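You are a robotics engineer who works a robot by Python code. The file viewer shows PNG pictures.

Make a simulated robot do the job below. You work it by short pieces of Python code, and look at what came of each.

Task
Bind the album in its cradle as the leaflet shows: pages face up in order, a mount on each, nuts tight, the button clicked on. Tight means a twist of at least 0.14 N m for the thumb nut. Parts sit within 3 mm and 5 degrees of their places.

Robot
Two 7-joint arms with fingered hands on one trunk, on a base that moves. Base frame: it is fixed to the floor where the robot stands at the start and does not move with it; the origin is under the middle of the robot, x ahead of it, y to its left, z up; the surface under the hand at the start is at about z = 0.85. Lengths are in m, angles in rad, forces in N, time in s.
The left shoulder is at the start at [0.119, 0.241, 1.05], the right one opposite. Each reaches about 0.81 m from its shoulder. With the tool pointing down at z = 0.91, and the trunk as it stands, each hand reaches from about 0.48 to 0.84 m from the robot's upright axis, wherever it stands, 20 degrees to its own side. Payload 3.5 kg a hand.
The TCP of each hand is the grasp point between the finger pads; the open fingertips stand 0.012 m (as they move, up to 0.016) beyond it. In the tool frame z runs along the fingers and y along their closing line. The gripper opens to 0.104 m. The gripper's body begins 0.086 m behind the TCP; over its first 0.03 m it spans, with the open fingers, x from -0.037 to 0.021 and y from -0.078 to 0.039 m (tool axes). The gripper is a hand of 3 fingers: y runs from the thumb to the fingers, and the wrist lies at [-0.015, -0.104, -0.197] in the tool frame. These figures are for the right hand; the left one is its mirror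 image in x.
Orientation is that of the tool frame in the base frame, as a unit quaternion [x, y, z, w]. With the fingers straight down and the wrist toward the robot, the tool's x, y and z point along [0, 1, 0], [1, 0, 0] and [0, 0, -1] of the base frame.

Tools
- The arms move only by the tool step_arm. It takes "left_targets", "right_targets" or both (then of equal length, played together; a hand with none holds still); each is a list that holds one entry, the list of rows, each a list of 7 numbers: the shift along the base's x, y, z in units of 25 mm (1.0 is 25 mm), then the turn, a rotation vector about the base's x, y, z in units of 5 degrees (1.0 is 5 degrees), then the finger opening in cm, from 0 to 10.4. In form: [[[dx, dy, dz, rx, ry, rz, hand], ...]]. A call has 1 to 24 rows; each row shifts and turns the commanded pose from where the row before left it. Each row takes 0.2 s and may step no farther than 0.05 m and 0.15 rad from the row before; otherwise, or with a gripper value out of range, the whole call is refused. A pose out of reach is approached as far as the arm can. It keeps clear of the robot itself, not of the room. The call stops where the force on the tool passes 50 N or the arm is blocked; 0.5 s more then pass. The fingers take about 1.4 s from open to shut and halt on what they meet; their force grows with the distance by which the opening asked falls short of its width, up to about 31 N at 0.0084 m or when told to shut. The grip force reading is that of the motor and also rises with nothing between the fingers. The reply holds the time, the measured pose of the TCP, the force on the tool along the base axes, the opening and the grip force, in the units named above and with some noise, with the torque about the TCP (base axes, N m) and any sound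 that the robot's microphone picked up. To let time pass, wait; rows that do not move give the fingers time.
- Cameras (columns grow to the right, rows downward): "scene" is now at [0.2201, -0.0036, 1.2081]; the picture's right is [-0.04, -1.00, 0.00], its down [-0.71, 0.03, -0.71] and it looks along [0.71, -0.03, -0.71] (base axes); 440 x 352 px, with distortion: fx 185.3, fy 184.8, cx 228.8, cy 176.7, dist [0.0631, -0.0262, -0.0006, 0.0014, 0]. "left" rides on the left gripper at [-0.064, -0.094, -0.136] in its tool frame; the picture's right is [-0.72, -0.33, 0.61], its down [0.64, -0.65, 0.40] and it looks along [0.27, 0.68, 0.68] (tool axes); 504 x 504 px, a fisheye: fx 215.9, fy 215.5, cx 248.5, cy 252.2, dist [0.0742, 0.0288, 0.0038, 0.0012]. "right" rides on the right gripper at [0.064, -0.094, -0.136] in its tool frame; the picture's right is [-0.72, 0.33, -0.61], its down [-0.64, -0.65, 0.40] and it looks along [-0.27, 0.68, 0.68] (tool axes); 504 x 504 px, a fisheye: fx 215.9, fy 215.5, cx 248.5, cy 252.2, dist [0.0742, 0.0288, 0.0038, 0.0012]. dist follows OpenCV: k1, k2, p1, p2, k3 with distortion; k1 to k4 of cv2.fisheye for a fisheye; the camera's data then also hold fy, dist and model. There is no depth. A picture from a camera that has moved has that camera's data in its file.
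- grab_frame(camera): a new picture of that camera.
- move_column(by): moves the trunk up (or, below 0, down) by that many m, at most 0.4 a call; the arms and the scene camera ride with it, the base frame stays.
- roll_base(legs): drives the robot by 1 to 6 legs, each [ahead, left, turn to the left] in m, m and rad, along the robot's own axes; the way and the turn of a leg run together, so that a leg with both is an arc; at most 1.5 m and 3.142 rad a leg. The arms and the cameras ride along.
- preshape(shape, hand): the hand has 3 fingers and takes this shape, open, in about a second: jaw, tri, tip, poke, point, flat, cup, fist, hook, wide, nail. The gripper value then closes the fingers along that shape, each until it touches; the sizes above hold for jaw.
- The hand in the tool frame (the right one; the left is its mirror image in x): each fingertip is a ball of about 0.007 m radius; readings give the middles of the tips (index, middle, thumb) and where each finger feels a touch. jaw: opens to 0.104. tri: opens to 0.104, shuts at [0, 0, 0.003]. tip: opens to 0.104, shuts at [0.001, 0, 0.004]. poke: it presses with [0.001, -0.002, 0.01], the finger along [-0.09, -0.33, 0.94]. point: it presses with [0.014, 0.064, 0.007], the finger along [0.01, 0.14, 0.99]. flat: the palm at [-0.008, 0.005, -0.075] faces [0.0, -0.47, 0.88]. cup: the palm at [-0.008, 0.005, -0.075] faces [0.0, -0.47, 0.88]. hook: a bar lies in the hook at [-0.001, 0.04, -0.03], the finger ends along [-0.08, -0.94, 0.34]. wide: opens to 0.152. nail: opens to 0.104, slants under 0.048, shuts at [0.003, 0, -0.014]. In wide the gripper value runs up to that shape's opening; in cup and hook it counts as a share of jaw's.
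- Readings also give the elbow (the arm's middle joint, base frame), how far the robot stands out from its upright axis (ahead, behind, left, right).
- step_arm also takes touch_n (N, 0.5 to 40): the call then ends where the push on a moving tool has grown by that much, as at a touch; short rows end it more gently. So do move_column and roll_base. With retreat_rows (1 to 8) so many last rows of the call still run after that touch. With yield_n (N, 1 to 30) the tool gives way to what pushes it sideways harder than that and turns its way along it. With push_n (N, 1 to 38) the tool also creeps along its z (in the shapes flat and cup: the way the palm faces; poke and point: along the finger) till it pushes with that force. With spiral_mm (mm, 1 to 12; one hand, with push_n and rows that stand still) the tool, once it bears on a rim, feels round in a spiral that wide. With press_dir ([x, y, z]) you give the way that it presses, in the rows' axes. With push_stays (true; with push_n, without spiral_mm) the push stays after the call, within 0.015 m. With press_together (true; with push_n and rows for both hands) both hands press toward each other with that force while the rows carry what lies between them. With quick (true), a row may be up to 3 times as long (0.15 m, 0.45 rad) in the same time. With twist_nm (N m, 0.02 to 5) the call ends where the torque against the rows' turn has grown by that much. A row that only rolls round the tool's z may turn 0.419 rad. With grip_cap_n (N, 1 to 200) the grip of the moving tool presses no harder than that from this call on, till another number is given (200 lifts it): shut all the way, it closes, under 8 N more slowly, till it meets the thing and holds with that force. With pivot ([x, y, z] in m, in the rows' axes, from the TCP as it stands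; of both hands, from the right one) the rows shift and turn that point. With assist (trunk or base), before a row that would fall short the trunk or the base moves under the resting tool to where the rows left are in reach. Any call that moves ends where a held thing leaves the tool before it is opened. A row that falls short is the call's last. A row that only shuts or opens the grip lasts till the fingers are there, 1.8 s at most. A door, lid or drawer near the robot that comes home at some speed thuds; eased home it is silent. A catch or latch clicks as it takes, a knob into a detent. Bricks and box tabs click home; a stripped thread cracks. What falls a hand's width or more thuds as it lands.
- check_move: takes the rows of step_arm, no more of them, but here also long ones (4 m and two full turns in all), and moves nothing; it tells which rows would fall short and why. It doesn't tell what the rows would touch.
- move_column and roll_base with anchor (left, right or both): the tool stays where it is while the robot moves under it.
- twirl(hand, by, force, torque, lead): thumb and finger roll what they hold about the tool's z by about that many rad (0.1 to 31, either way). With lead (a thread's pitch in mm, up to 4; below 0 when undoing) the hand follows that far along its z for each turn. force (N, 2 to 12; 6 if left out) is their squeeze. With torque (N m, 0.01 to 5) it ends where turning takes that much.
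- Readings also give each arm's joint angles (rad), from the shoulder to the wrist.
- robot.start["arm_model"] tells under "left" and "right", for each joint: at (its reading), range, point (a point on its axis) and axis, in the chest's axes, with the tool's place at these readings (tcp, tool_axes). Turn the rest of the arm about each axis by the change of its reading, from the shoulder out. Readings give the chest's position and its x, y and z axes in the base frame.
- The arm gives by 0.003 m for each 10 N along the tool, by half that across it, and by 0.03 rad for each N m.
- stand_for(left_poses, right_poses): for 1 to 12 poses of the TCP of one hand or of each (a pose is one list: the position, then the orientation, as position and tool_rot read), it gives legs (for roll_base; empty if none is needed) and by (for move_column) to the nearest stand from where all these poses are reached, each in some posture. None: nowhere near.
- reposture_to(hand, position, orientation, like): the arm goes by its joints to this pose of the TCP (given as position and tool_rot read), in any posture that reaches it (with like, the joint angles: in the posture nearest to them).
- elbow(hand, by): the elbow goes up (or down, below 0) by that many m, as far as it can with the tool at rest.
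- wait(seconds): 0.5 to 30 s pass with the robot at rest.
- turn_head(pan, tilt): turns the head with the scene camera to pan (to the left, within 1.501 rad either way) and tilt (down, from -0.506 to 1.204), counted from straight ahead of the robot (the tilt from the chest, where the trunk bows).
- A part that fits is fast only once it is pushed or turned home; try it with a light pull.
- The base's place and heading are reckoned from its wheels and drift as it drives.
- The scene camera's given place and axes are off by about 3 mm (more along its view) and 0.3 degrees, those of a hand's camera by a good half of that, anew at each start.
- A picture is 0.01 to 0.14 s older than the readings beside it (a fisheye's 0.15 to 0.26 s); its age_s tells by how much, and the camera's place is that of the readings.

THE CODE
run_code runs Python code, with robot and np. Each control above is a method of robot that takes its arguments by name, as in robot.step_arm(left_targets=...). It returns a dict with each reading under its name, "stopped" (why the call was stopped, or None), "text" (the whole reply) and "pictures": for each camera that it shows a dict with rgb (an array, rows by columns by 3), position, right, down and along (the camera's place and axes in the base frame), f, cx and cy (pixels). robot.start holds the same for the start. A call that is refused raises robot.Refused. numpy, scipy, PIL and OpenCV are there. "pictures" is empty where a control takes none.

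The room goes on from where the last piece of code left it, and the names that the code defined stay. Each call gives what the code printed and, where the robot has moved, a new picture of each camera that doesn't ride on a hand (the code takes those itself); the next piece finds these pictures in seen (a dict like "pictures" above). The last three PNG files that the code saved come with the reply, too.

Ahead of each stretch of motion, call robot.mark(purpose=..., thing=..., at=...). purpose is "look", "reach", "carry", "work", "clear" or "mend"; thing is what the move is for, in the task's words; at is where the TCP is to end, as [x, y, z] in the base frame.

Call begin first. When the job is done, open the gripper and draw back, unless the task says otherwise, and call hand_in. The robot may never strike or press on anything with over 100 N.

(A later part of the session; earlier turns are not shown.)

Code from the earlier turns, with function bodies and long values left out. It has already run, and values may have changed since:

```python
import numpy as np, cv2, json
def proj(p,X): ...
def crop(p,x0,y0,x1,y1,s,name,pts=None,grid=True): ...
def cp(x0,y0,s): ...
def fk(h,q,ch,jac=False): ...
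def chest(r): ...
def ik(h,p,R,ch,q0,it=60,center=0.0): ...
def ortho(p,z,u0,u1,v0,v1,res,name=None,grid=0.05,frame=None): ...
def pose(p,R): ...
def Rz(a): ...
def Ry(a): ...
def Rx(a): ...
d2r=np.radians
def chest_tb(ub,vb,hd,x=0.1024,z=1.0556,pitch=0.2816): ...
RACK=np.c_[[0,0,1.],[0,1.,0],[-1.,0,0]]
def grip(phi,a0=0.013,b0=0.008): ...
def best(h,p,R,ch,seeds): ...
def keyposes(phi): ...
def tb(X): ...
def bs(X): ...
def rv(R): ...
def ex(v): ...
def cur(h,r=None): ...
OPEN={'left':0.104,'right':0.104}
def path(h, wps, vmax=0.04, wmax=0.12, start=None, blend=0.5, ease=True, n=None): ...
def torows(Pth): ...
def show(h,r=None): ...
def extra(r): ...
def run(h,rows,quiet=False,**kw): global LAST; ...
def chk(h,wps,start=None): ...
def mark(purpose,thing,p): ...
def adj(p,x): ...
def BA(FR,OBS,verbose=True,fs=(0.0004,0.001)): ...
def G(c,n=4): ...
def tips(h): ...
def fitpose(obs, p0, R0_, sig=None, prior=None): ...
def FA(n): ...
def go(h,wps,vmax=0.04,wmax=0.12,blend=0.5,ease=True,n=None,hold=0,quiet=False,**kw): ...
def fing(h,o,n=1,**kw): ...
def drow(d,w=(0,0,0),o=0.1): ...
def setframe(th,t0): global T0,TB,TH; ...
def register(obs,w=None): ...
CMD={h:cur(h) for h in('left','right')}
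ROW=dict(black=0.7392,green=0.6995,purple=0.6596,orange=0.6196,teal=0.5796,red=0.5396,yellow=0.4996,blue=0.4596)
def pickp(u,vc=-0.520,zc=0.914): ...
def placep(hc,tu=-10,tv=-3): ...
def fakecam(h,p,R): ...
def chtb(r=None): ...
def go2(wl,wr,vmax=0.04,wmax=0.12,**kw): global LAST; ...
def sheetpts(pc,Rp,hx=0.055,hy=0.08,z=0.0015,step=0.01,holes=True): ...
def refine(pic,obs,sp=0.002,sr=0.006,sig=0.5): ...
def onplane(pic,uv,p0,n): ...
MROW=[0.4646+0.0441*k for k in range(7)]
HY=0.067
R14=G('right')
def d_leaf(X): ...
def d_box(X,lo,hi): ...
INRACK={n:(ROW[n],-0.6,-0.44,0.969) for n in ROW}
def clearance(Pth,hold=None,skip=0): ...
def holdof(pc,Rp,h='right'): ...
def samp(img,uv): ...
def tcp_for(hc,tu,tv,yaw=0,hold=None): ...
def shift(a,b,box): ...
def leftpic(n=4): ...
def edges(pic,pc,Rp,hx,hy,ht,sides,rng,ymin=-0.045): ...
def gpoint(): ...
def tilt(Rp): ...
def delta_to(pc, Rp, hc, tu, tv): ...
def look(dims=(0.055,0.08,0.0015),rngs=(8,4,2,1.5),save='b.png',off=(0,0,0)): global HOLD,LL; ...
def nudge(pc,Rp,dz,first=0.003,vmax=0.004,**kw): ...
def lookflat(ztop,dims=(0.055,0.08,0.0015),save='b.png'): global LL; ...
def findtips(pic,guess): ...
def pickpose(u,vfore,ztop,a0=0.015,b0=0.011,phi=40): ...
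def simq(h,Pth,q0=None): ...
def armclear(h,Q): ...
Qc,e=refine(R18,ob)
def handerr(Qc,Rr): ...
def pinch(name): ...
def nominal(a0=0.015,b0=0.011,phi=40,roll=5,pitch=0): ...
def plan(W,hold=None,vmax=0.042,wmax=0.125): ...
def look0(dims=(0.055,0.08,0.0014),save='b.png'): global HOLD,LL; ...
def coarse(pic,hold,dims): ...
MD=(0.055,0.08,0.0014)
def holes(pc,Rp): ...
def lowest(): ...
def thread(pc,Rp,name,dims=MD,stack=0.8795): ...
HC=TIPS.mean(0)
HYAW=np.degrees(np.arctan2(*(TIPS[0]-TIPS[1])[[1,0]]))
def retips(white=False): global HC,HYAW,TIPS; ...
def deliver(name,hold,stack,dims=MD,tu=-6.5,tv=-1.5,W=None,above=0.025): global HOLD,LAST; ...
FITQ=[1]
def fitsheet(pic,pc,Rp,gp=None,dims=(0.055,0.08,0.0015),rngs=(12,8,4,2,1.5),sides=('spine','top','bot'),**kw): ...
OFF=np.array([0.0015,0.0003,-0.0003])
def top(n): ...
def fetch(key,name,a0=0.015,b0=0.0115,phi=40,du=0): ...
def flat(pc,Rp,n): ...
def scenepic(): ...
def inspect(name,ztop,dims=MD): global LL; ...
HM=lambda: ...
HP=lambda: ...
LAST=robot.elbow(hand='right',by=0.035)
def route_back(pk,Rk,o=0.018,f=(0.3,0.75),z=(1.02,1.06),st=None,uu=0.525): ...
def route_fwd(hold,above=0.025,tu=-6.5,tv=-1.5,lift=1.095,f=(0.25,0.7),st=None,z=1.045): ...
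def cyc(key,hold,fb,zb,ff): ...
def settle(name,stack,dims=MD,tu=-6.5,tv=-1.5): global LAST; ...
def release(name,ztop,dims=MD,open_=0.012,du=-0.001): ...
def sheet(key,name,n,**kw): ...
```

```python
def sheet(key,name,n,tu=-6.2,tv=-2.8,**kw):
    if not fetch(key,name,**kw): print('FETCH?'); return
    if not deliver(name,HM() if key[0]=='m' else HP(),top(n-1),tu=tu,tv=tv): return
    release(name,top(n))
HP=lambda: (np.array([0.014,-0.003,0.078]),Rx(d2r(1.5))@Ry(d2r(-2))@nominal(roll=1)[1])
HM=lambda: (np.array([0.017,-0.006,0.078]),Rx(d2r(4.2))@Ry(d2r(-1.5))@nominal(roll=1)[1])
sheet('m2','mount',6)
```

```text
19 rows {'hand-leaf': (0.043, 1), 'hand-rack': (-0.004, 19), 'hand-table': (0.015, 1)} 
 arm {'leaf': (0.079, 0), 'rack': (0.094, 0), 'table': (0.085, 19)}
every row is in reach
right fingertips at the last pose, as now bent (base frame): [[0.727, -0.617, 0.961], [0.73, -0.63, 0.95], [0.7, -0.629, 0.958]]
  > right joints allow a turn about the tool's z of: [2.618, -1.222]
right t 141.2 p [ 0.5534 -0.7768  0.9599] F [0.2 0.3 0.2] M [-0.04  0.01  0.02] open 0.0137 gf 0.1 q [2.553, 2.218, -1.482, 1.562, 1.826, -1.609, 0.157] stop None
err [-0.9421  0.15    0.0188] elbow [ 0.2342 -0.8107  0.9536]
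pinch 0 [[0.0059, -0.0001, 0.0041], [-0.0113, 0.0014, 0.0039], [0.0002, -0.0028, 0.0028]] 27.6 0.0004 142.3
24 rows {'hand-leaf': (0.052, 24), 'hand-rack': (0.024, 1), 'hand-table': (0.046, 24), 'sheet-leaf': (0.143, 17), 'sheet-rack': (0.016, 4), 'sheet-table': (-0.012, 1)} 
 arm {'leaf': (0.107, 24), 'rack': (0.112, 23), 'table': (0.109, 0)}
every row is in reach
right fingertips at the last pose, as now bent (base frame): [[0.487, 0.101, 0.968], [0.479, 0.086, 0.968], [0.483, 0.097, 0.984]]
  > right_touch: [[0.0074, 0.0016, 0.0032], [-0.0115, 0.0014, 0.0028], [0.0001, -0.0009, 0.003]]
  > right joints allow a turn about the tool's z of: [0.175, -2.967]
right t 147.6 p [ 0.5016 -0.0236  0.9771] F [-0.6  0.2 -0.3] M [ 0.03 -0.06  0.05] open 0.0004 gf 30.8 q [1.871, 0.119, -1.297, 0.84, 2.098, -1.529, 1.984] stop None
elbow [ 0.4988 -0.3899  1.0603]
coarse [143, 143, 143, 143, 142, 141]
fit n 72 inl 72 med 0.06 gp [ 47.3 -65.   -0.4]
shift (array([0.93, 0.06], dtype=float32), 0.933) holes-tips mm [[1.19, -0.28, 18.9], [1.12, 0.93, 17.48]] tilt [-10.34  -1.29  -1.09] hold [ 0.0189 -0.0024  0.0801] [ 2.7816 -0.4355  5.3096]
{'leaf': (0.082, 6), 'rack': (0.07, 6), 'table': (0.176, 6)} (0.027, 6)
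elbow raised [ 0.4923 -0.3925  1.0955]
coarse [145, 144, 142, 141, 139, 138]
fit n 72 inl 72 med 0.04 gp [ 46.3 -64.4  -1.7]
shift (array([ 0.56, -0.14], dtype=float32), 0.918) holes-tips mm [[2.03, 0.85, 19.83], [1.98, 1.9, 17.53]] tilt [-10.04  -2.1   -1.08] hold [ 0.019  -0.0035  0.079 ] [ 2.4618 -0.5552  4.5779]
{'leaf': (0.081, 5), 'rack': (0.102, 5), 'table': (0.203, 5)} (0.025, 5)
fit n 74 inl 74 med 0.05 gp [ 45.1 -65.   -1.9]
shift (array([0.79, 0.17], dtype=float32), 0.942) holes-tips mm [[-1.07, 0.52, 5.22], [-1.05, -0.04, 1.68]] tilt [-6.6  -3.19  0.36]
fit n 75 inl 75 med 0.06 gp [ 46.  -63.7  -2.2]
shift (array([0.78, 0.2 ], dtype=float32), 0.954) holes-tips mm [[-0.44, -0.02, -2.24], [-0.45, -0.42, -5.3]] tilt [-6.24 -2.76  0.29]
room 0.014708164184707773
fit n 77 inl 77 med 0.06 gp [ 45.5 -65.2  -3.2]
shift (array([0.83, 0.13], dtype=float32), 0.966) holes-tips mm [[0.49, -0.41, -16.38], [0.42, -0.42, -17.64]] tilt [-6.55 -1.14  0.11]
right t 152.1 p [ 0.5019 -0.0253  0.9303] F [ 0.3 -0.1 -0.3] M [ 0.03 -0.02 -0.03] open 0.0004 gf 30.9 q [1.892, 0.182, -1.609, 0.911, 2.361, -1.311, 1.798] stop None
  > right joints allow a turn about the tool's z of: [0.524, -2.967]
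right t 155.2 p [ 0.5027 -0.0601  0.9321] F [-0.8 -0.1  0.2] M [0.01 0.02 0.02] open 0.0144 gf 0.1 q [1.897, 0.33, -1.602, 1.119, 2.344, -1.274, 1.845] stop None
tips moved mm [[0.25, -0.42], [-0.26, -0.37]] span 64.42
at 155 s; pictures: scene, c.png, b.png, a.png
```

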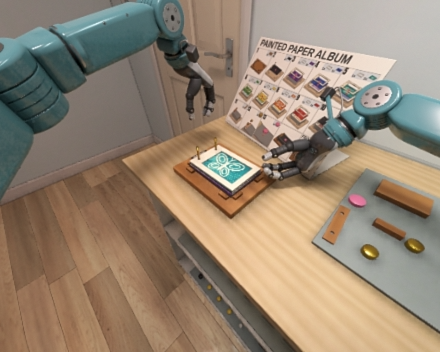

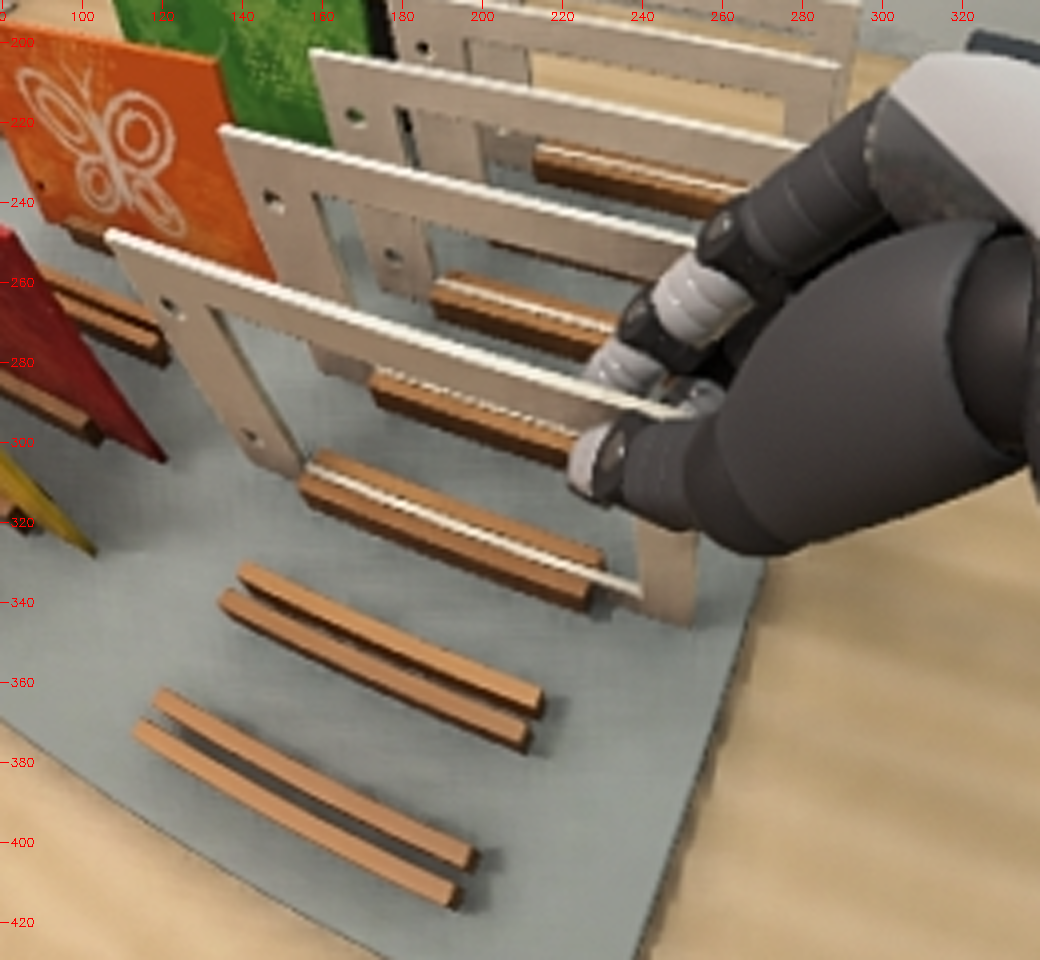

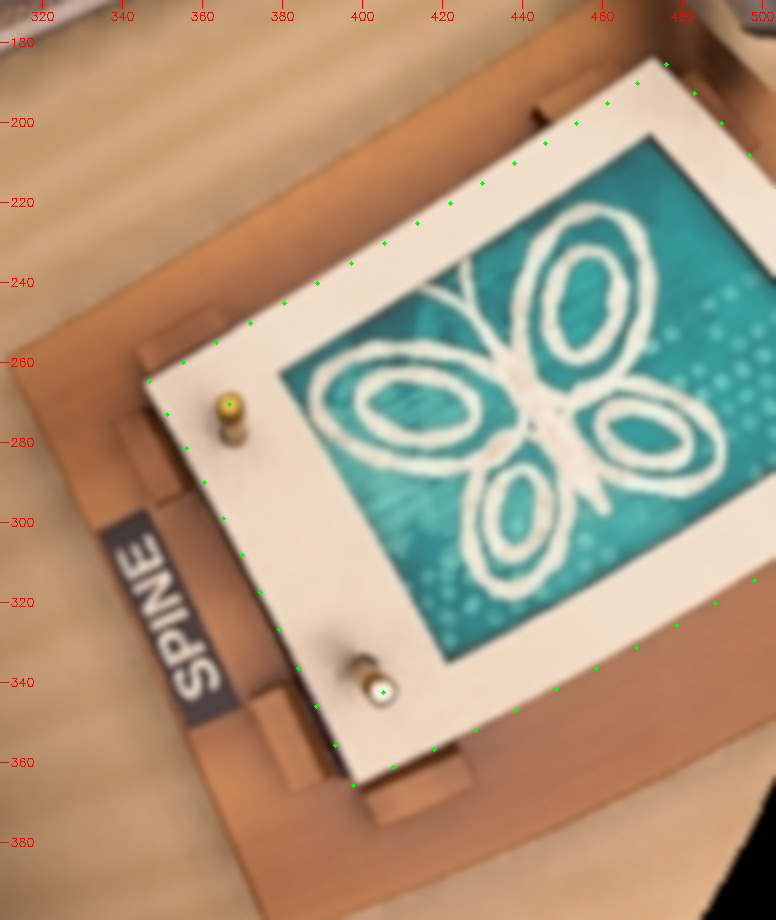

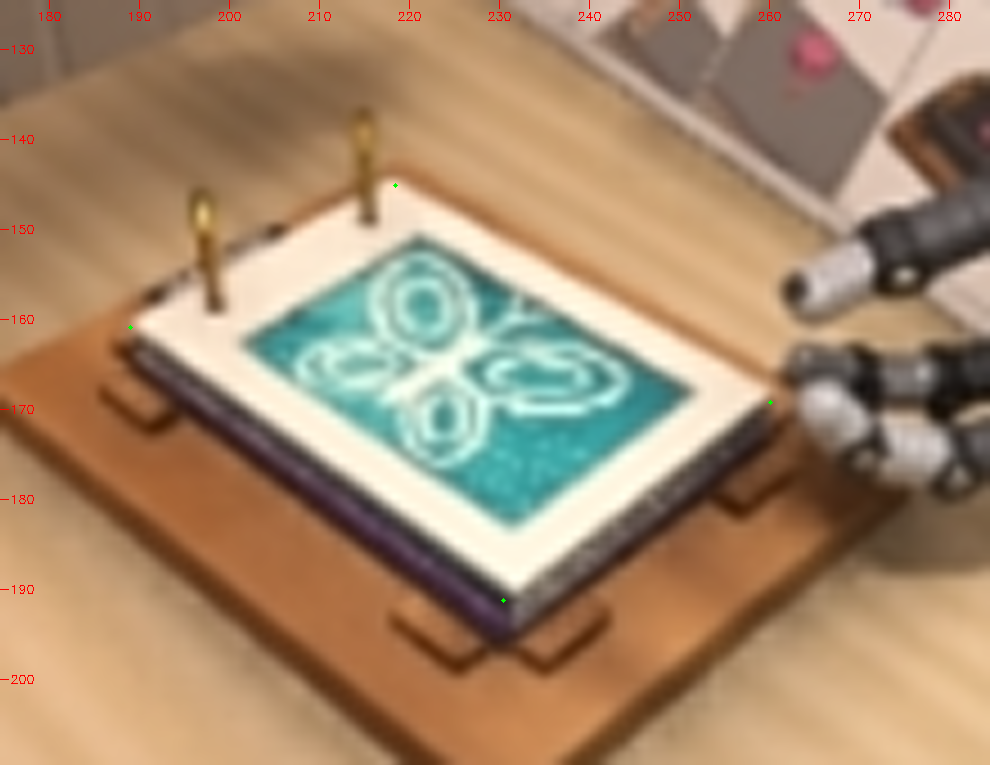

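```python
X=np.vstack([sheetpts(np.array([ROW['green'],-0.52,0.914]),RACK,z=0,holes=False),sheetpts(np.array([ROW['black'],-0.52,0.916]),RACK,0.057,0.0815,z=0,holes=False)]); X=X[X[:,2]>0.95]
crop(Qc,135,160,315,230,8,'a.png',proj(Qc,bs(X)))
Q14,e=refine(R14,[([ROW['orange'],-0.6,0.969],cp(100,200,5)(718,741)),([ROW['teal'],-0.6,0.969],cp(100,200,5)(615,1009)),([ROW['orange']-.0015,-0.6,0.859],cp(100,200,5)(721,914)),([ROW['teal']-.0015,-0.6,0.859],cp(100,200,5)(658,1086)),([ROW['black'],-0.4385,0.9732],cp(100,200,5)(290,72)),([MROW[3],-0.63,0.969],cp(100,200,5)(875,959))]); print(e.tolist())
print('green tl',onplane(Q14,[cp(100,200,5)(219,159),cp(100,200,5)(715,290)],[0,0,0.969],[0,0,1]))
```

```text
[[0.1, 0.3], [-0.2, -0.1], [-0.0, 0.3], [0.0, -0.3], [0.0, 0.0], [0.1, -0.1]]
green tl [[ 0.7072 -0.4392  0.969 ]
 [ 0.7064 -0.5678  0.969 ]]
at 155 s; pictures: a.png
```

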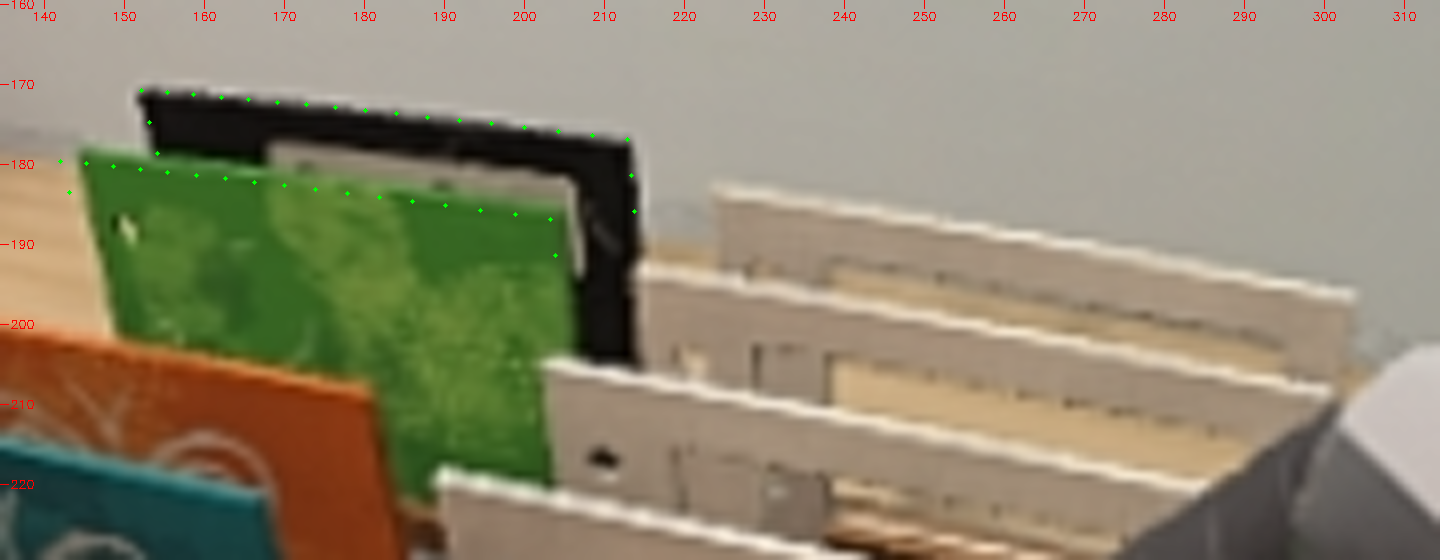

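```python
def fetch(key,name,a0=0.015,b0=0.0115,phi=40,du=0,lean=0,o=0.013):
    u,vf,_,zt=INRACK[key]; pk,Rk=pickpose(u+du,vf,zt,a0,b0,phi); pk=pk+OFF; l=np.array([lean,0,0])
    W=route_back(pk+l,Rk,o+0.003); W[-1]=(pk+l+[0,0.004,0.055],Rk,o+0.001)
    A=path('right',W+[(pk+l+[0,0,0.026 if lean else 0.02],Rk,o)],0.046,0.135,start=(*CMD['right'],OPEN['right']))
    B=path('right',([(pk+l+[0,0,0.012],Rk,o)] if lean else [])+[(pk,Rk,o-0.001)],0.006 if lean else 0.009,0.05,start=A[-1],ease=False,blend=0.1)
    ac=armclear('right',simq('right',A+B[1:]))
    if not plan(W+[(pk,Rk,0.013)],None,0.046,0.135) or min(v[0] for v in ac.values())<0.068: print('ROUTE?',ac); return False
    mark('reach',name,pk)
    run('right',torows(A+B[1:]),quiet=True); extra(LAST); show('right'); CMD['right']=(pk,Rk) if not LAST['stopped'] else cur('right')
    print('err',(cur('right')[0]-pk)*1000,'elbow',tb(LAST['right_elbow']))
    if LAST['stopped'] or np.linalg.norm(LAST['right_contact_force'])>2.5: return False
    pinch(name); PICK[key]=G('right',2); crop(PICK[key],80,190,340,430,4,'c.png')
    ok=sum(isinstance(t,list) for t in LAST.get('right_touch',[]))==3
    if ok: del INRACK[key]
    return ok
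PICK={}
print(fetch('green','green page',a0=0.014,b0=0.0108,du=-0.002,lean=0.008,o=0.014))
```

```text
16 rows {'hand-leaf': (0.048, 1), 'hand-rack': (-0.004, 16), 'hand-table': (0.013, 1)} 
 arm {'leaf': (0.092, 0), 'rack': (0.093, 0), 'table': (0.177, 16)}
every row is in reach
right fingertips at the last pose, as now bent (base frame): [[0.821, -0.399, 0.961], [0.824, -0.412, 0.95], [0.794, -0.411, 0.958]]
  > right joints allow a turn about the tool's z of: [2.269, -1.047]
right t 159.9 p [ 0.6984 -0.5869  0.9605] F [ 0.9 -0.1  0.2] M [ 0.01 -0.   -0.01] open 0.0144 gf 0.1 q [2.26, 1.803, -1.714, 1.723, 1.805, -0.962, 0.593] stop None
err [-0.6462  1.0184 -0.0812] elbow [ 0.3359 -0.8051  1.0319]
pinch 0 [[0.0061, 0.0024, 0.0038], [-0.0105, 0.0021, 0.004], [0.0005, -0.0012, 0.0034]] 30.4 0.0002 161.0
True
at 161 s; pictures: scene, c.png
```

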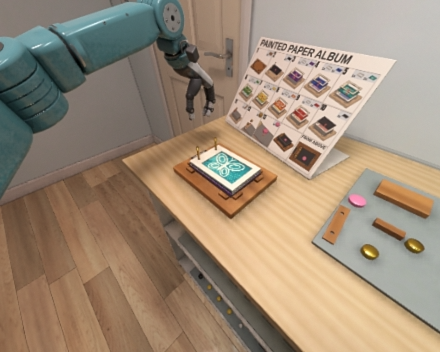

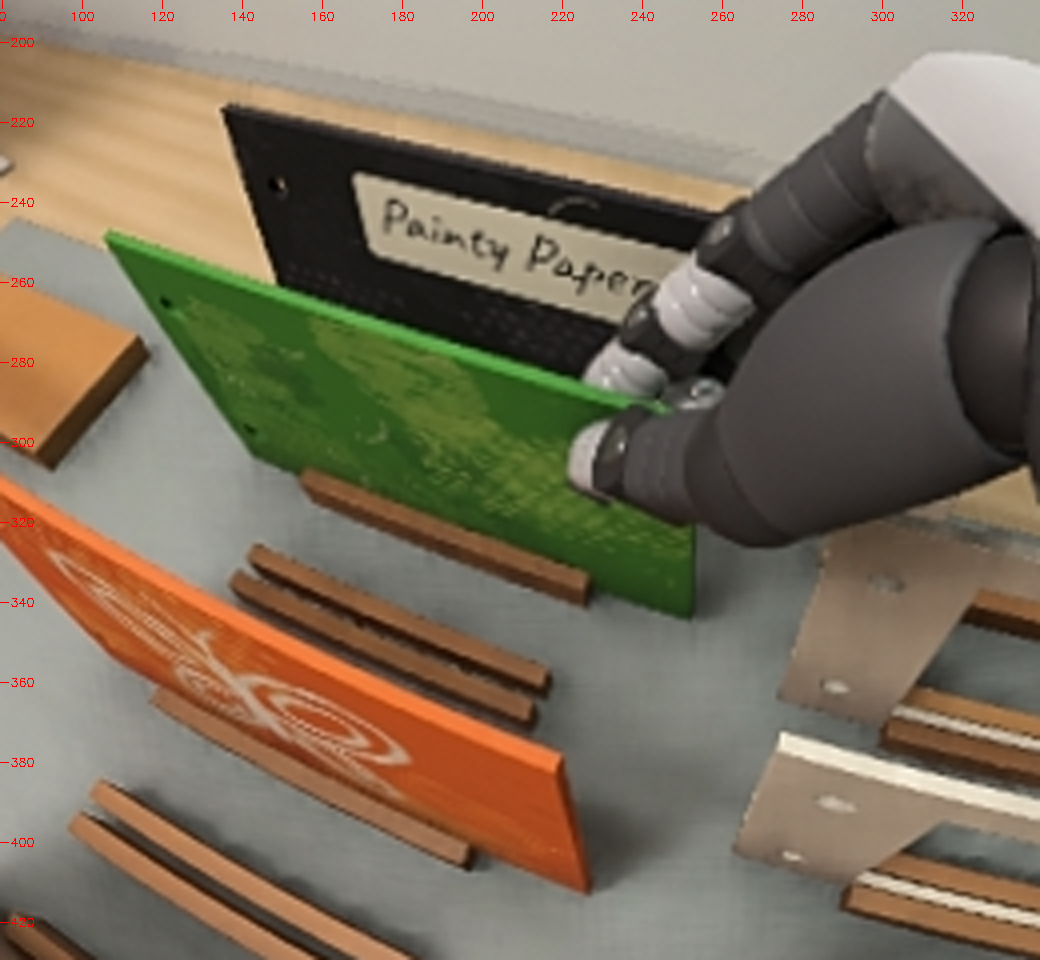

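```python
def rackover(pic,name='c.png'):
    X=np.vstack([[[u,v,zt] for v in np.linspace(v0,v1,17)] for u,v0,v1,zt in INRACK.values()])
    crop(pic,10,170,400,504,3,name,proj(pic,bs(X)))
def place(key,name,n,tu=-6.2,tv=-2.8):
    rackover(PICK[key])
    if not deliver(name,HM() if key[0]=='m' else HP(),top(n-1),tu=tu,tv=tv): return
    release(name,top(n))
place('green','green page',7)
```

```text
21 rows {'hand-leaf': (0.044, 21), 'hand-rack': (0.02, 1), 'hand-table': (0.043, 21), 'sheet-leaf': (0.124, 11), 'sheet-rack': (0.016, 6), 'sheet-table': (-0.014, 1)} 
 arm {'leaf': (0.099, 21), 'rack': (0.115, 20), 'table': (0.177, 0)}
every row is in reach
right fingertips at the last pose, as now bent (base frame): [[0.487, 0.103, 0.968], [0.479, 0.088, 0.967], [0.484, 0.098, 0.98]]
  > right_touch: [[0.0067, 0.0021, 0.0047], [-0.0127, -0.0002, 0.0035], [-0.0012, -0.0017, 0.0031]]
  > right joints allow a turn about the tool's z of: [0.175, -2.967]
right t 165.7 p [ 0.5026 -0.0203  0.976 ] F [ 0.1 -0.2 -0.6] M [ 0.01 -0.02  0.  ] open 0.0002 gf 30.8 q [1.934, 0.133, -1.538, 0.815, 2.361, -1.426, 1.892] stop None
elbow [ 0.4968 -0.3927  1.0804]
coarse [100, 98, 98, 97, 94, 94]
fit n 72 inl 72 med 0.1 gp [ 48.1 -65.3  -0.2]
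shift (array([1.  , 0.06], dtype=float32), 0.916) holes-tips mm [[-2.43, 2.99, 16.1], [-1.99, 2.43, 15.07]] tilt [-11.04  -0.94   0.5 ] hold [0.0154 0.0022 0.0816] [-0.4392 -2.5427  5.662 ]
{'leaf': (0.078, 6), 'rack': (0.083, 6), 'table': (0.197, 6)} (0.023, 6)
fit n 74 inl 74 med 0.08 gp [ 45.1 -66.3  -2. ]
shift (array([0.77, 0.12], dtype=float32), 0.922) holes-tips mm [[1.47, 1.47, 9.2], [2.0, 1.91, 5.4]] tilt [-5.58 -3.43 -0.54]
fit n 76 inl 75 med 0.09 gp [ 48.4 -65.6  -0.9]
shift (array([0.79, 0.21], dtype=float32), 0.923) holes-tips mm [[1.2, 0.09, 14.63], [2.54, 1.37, 3.93]] tilt [ 3.87 -9.65 -0.32]
NOT THREADED
at 168 s; pictures: scene, c.png, a.png, b.png
```

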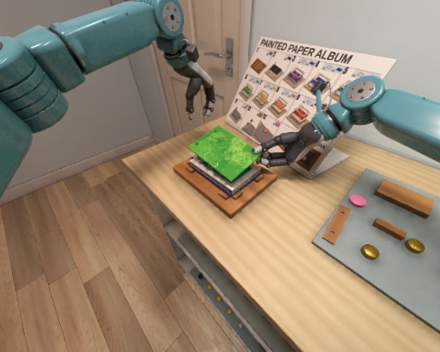

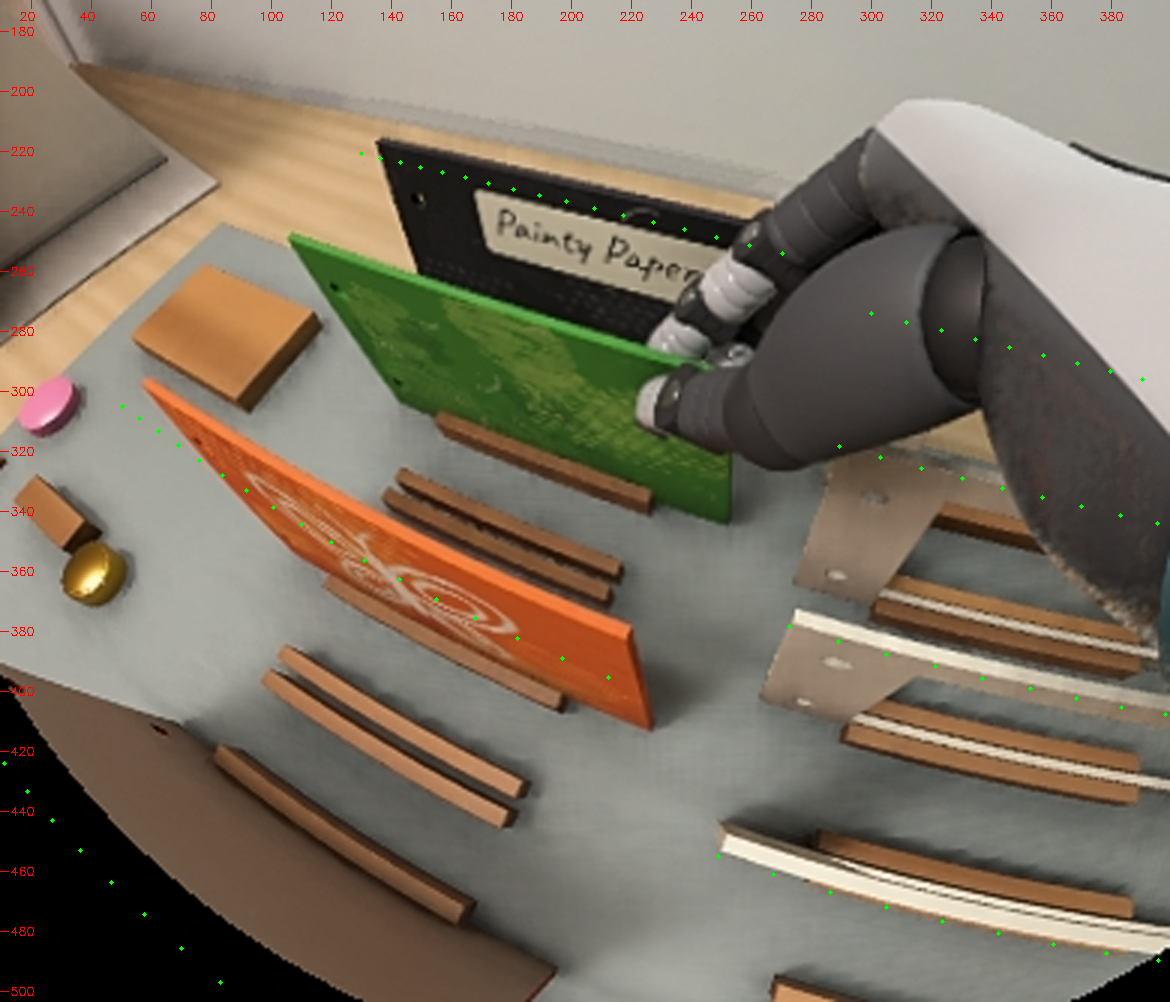

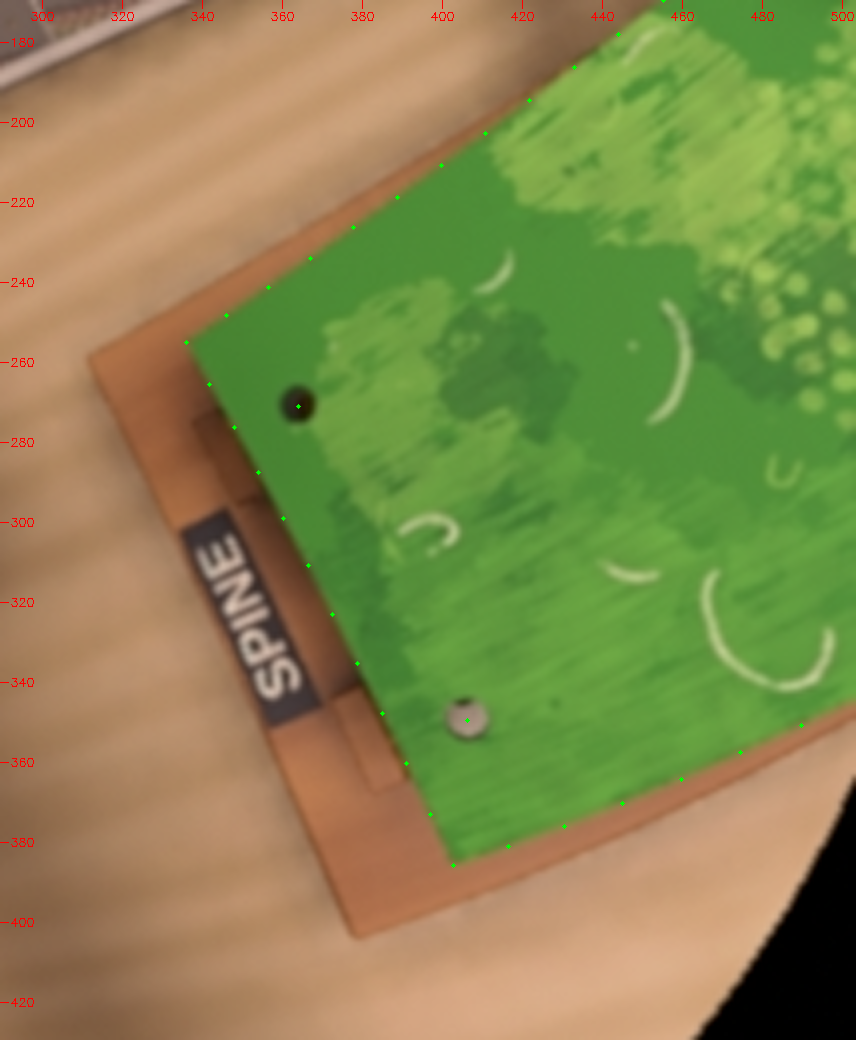

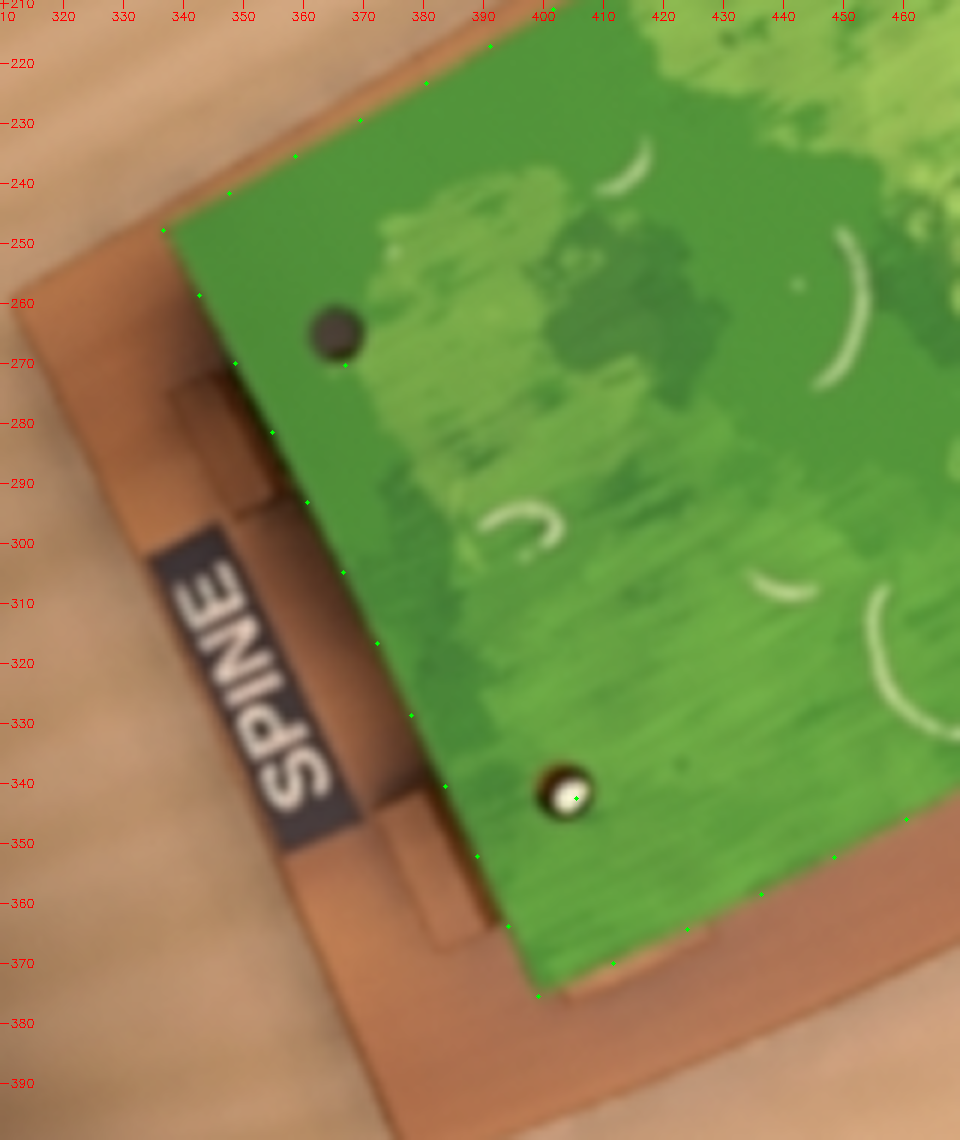

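```python
show('right'); print((cur('right')[0]-CMD['right'][0])*1000)
mark('mend','green page',CMD['right'][0]+[0,0,0.013])
go('right',[(CMD['right'][0]+[-0.001,-0.0005,0.013],None,0)],vmax=0.007)
pc,Rp=look0(MD,'a.png')
```

```text
right t 168.4 p [ 0.5046 -0.026   0.942 ] F [ 0.1 -0.1 -0.3] M [-0.02 -0.05  0.01] open 0.0002 gf 30.6 q [1.888, 0.227, -1.578, 0.976, 2.372, -1.271, 1.817] stop None
[ 0.8068  0.6019 -0.0607]
  > right_touch: [[0.0053, 0.0017, 0.003], [-0.0132, 0.0006, 0.0043], [-0.0017, -0.0015, 0.0026]]
  > right joints allow a turn about the tool's z of: [0.349, -2.793]
right t 169.5 p [ 0.5023 -0.0264  0.9563] F [ 0.3  0.1 -0.9] M [-0.05 -0.02 -0.03] open 0.0002 gf 30.8 q [1.908, 0.227, -1.567, 0.977, 2.374, -1.286, 1.838] stop None
   err mm [-0.4454  0.7177  1.2393] deg [-0.0115 -0.1443 -0.188 ]
coarse [78, 77, 77, 74, 73, 72]
fit n 72 inl 67 med 0.12 gp [ 48.  -66.3   0.7]
shift (array([0.82, 0.14], dtype=float32), 0.947) holes-tips mm [[-3.91, 0.11, 16.46], [-3.06, -1.09, 9.22]] tilt [-1.26 -6.5   1.13] hold [0.0164 0.0004 0.0822] [ 0.1547 -2.5569 -0.4368]
at 170 s; pictures: scene, a.png
```

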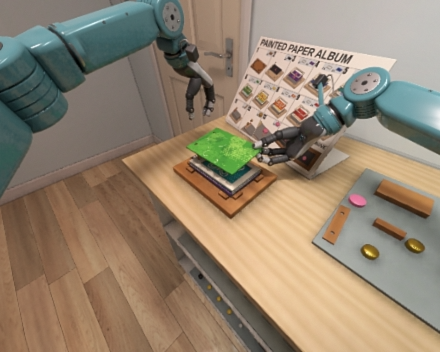

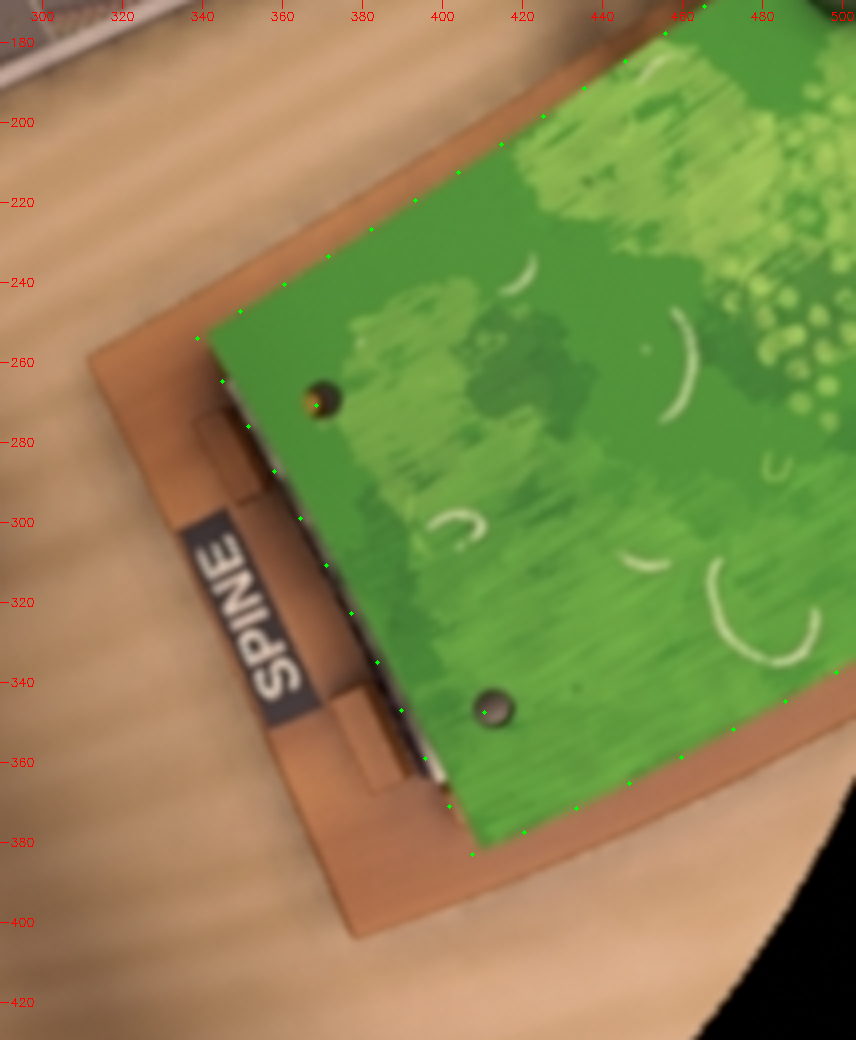

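```python
def simil(I,c0):
    d=np.log(np.maximum(I,0)+25)-np.log(c0+25); lum=d.mean(-1); ch=np.linalg.norm(d-lum[...,None],axis=-1); return np.exp(-(lum/0.4)**2-(ch/0.28)**2)
def edges(pic,pc,Rp,hx,hy,ht,sides,rng,ymin=-0.045):
    out=[]; H,W=pic['rgb'].shape[:2]; F=lambda M: proj(pic,bs(pc+M@Rp.T))
    c0=np.median(samp(pic['rgbf'],F(np.array([[x,y,ht] for x in np.linspace(-.02,.02,7) for y in(hy-.018,hy-.013,hy-.008)]))),axis=0)
    for s in list(sides)+(['holes'] if rng<=2 and 'spine' in sides else []):
        if s=='spine': m=np.array([[x,hy,ht] for x in np.linspace(-hx+.005,hx-.005,26)]); n=np.array([0,1.,0])
        if s=='fore': m=np.array([[x,-hy,ht] for x in np.linspace(-hx+.005,0.0,12)]); n=np.array([0,-1.,0])
        if s=='top': m=np.array([[hx,y,ht] for y in np.arange(ymin,hy-.004,.004)]); n=np.array([1.,0,0])
        if s=='bot': m=np.array([[-hx,y,ht] for y in np.arange(-hy+.005,hy-.004,.004)]); n=np.array([-1.,0,0])
        if s=='holes':
            if not USEHOLES[0]: continue
            a=np.arange(10)*np.pi/5; n=-np.tile(np.c_[np.cos(a),np.sin(a),0*a],(2,1)); m=np.repeat([[0.032,HY,ht],[-0.032,HY,ht]],10,axis=0)-n*0.0035
        t=np.cross([0,0,1.],n)
        uv=F(m); T=F(m+t*1e-3)-uv; T/=np.linalg.norm(T,axis=1)[:,None]; N=np.c_[-T[:,1],T[:,0]]; N*=np.sign(((F(m+n*1e-3)-uv)*N).sum(1))[:,None]
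        ok=(uv[:,0]>5)&(uv[:,0]<W-6)&(uv[:,1]>5)&(uv[:,1]<H-6)
        if pic['model']=='fisheye': ok&=np.hypot(uv[:,0]-248.5,uv[:,1]-252.2)<268
        if not ok.any(): continue
        m,uv,T,N=m[ok],uv[ok],T[ok],N[ok]; d=np.arange(-rng-3,rng+3.01,.25)
        pr=np.mean([samp(pic['rgbf'],uv[:,None]+d[None,:,None]*N[:,None]+k*T[:,None]) for k in((0,) if s=='holes' else(-1,0,1))],axis=0)
        sm=simil(pr,c0); gr=np.linalg.norm(pr[:,10:-6]-pr[:,6:-10],axis=2); dd=d[8:-8]; ws=np.clip(sm[:,:-16]-sm[:,16:],0,None)
        for i in range(len(m)):
            pk=[j for j in range(1,len(dd)-1) if gr[i,j]>=max(gr[i,j-1],gr[i,j+1]) and gr[i,j]>5 and ws[i,j]>0.08]
            if not pk: continue
            j=max(pk,key=lambda j: np.sqrt(gr[i,j])*ws[i,j]*np.exp(-.5*(dd[j]/(rng*1.5))**2))
            a,b,c=gr[i,j-1:j+2]; x=dd[j]+.25*.5*(a-c)/(a-2*b+c-1e-9); out.append((m[i],uv[i]+x*N[i],N[i]))
    return out
USEHOLES=[True]
pc,Rp=look0(MD,'a.png'); print(FITQ)
```

```text
coarse [112, 112, 110, 108, 106, 105]
fit n 92 inl 83 med 0.17 gp [ 47.9 -64.6   1. ]
shift (array([0.81, 0.13], dtype=float32), 0.948) holes-tips mm [[-3.87, -1.6, 16.23], [-3.05, -2.86, 9.25]] tilt [-1.28 -6.26  1.19] hold [0.0151 0.0005 0.081 ] [ 0.3194 -2.6151 -0.2676]
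[np.float64(0.9247311827956989)]
at 170 s; pictures: a.png
```

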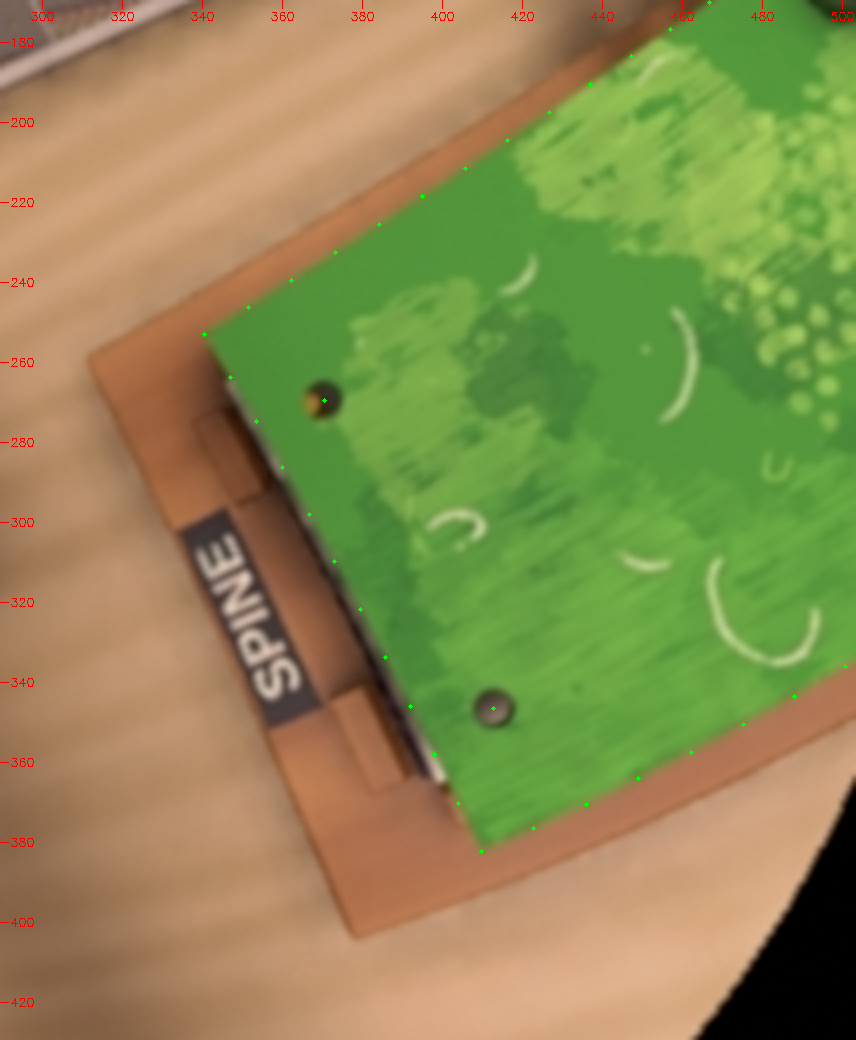

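```python
def thread(pc,Rp,name,dims=MD,stack=0.8795):
    mark('work',name,CMD['right'][0]-[0,0,0.025])
    for k in range(5):
        h=holes(pc,Rp); e=np.linalg.norm(h[:,:2],axis=1).max(); gap=h[:,2].min()-dims[2]
        if e<0.0008 and gap<0.005: break
        if k==4 or gap<-0.003: break
        dz=float(np.clip(gap-0.0025,-0.002,0.006))
        hm=pc+Rp@[0,HY,0]; d=HC-hm; d[2]=-dz; dy=d2r(HYAW-tilt(Rp)[2])*0.8; p,R=CMD['right']; Rr=Rz(dy)
        go('right',[(hm+Rr@(p-hm)+d,Rr@R,0)],n=1,ease=False,quiet=True); pc,Rp=look(dims,rngs=(4,2,1.5))
    h=holes(pc,Rp)
    if np.linalg.norm(h[:,:2],axis=1).max()>0.0013: print('NOT ALIGNED'); return False
    dz=h[:,2].mean()+0.006; d=-h[:,:2].mean(0)*0.6; p,R=CMD['right']
    go('right',[(p+[d[0],d[1],-0.002],R,0),(p+[d[0],d[1],-dz],R,0)],vmax=0.004,blend=0.2,quiet=True)
    USEHOLES[0]=False; pc,Rp=look(dims); h=holes(pc,Rp); ok=(h[:,2]<-0.001).all() and (np.abs(h[:,:2])<0.0016).all()
    if not ok: USEHOLES[0]=True; print('NOT THREADED'); return False
    lo=lowest(); room=min(lo[3:].min()-0.8845,lo[:2].min()-stack-0.013,0.9342+h[:,2].min()-stack-0.005); print('room',room)
    if room>0.002:
        d=-h[:,:2].mean(0)*0.5
        go('right',[(CMD['right'][0]+[d[0],d[1],-room],None,0)],vmax=0.006,quiet=True); pc,Rp=look(dims)
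    USEHOLES[0]=True; show('right'); return True
p1,R1_=delta_to(pc,Rp,HC+[0,0,0.007],-5,-3)
go('right',[(p1,R1_,0)],vmax=0.008,wmax=0.04,quiet=True); pc,Rp=look(MD)
if thread(pc,Rp,'green page',MD,top(6)): release('green page',top(7))
```

```text
fit n 94 inl 91 med 0.1 gp [ 47.5 -63.   -1.9]
shift (array([0.72, 0.22], dtype=float32), 0.929) holes-tips mm [[-1.56, 0.78, 10.23], [-0.93, 0.13, 5.15]] tilt [-6.18 -4.58  0.27]
fit n 94 inl 92 med 0.13 gp [ 47.3 -66.   -2.5]
shift (array([0.78, 0.17], dtype=float32), 0.931) holes-tips mm [[-1.72, 1.02, 8.6], [-1.15, 0.31, 4.35]] tilt [-6.22 -3.83  0.41]
fit n 94 inl 89 med 0.1 gp [ 48.2 -66.3  -2.1]
shift (array([0.85, 0.14], dtype=float32), 0.943) holes-tips mm [[0.74, -0.01, 6.84], [1.23, -0.11, 4.05]] tilt [-6.42 -2.52 -0.01]
fit n 94 inl 86 med 0.12 gp [ 47.6 -65.7  -1.7]
shift (array([0.81, 0.15], dtype=float32), 0.947) holes-tips mm [[1.65, -0.51, 6.27], [2.17, -0.54, 2.76]] tilt [-6.46 -3.17 -0.14]
fit n 94 inl 88 med 0.11 gp [ 46.8 -63.1  -0.3]
shift (array([0.72, 0.22], dtype=float32), 0.936) holes-tips mm [[0.31, 0.18, 6.77], [0.8, -0.12, 3.97]] tilt [-6.35 -2.53  0.17]
fit n 75 inl 75 med 0.11 gp [ 46.8 -65.6  -2.6]
shift (array([0.81, 0.23], dtype=float32), 0.953) holes-tips mm [[0.03, 0.35, -7.93], [0.52, 0.33, -10.88]] tilt [-8.8  -2.68 -0.2 ]
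room 0.013022853404840773
fit n 77 inl 77 med 0.08 gp [ 47.7 -65.8  -2.2]
shift (array([0.8 , 0.16], dtype=float32), 0.965) holes-tips mm [[-0.02, 0.44, -23.64], [0.42, 0.46, -24.97]] tilt [-9.75 -1.21 -0.04]
right t 175.2 p [ 0.5034 -0.0244  0.9314] F [-0.1 -0.5  0.2] M [-0.03  0.02  0.02] open 0.0002 gf 30.7 q [1.868, 0.183, -1.571, 0.897, 2.37, -1.335, 1.859] stop None
  > right joints allow a turn about the tool's z of: [0.524, -2.967]
right t 177.7 p [ 0.5007 -0.0603  0.9346] F [-0.4 -0.1 -0.1] M [-0.01  0.04 -0.01] open 0.0121 gf 0.1 q [1.892, 0.335, -1.604, 1.114, 2.391, -1.279, 1.895] stop None
tips moved mm [[-0.28, 0.54], [0.16, 0.51]] span 63.99
at 178 s; pictures: scene, b.png, a.png
```

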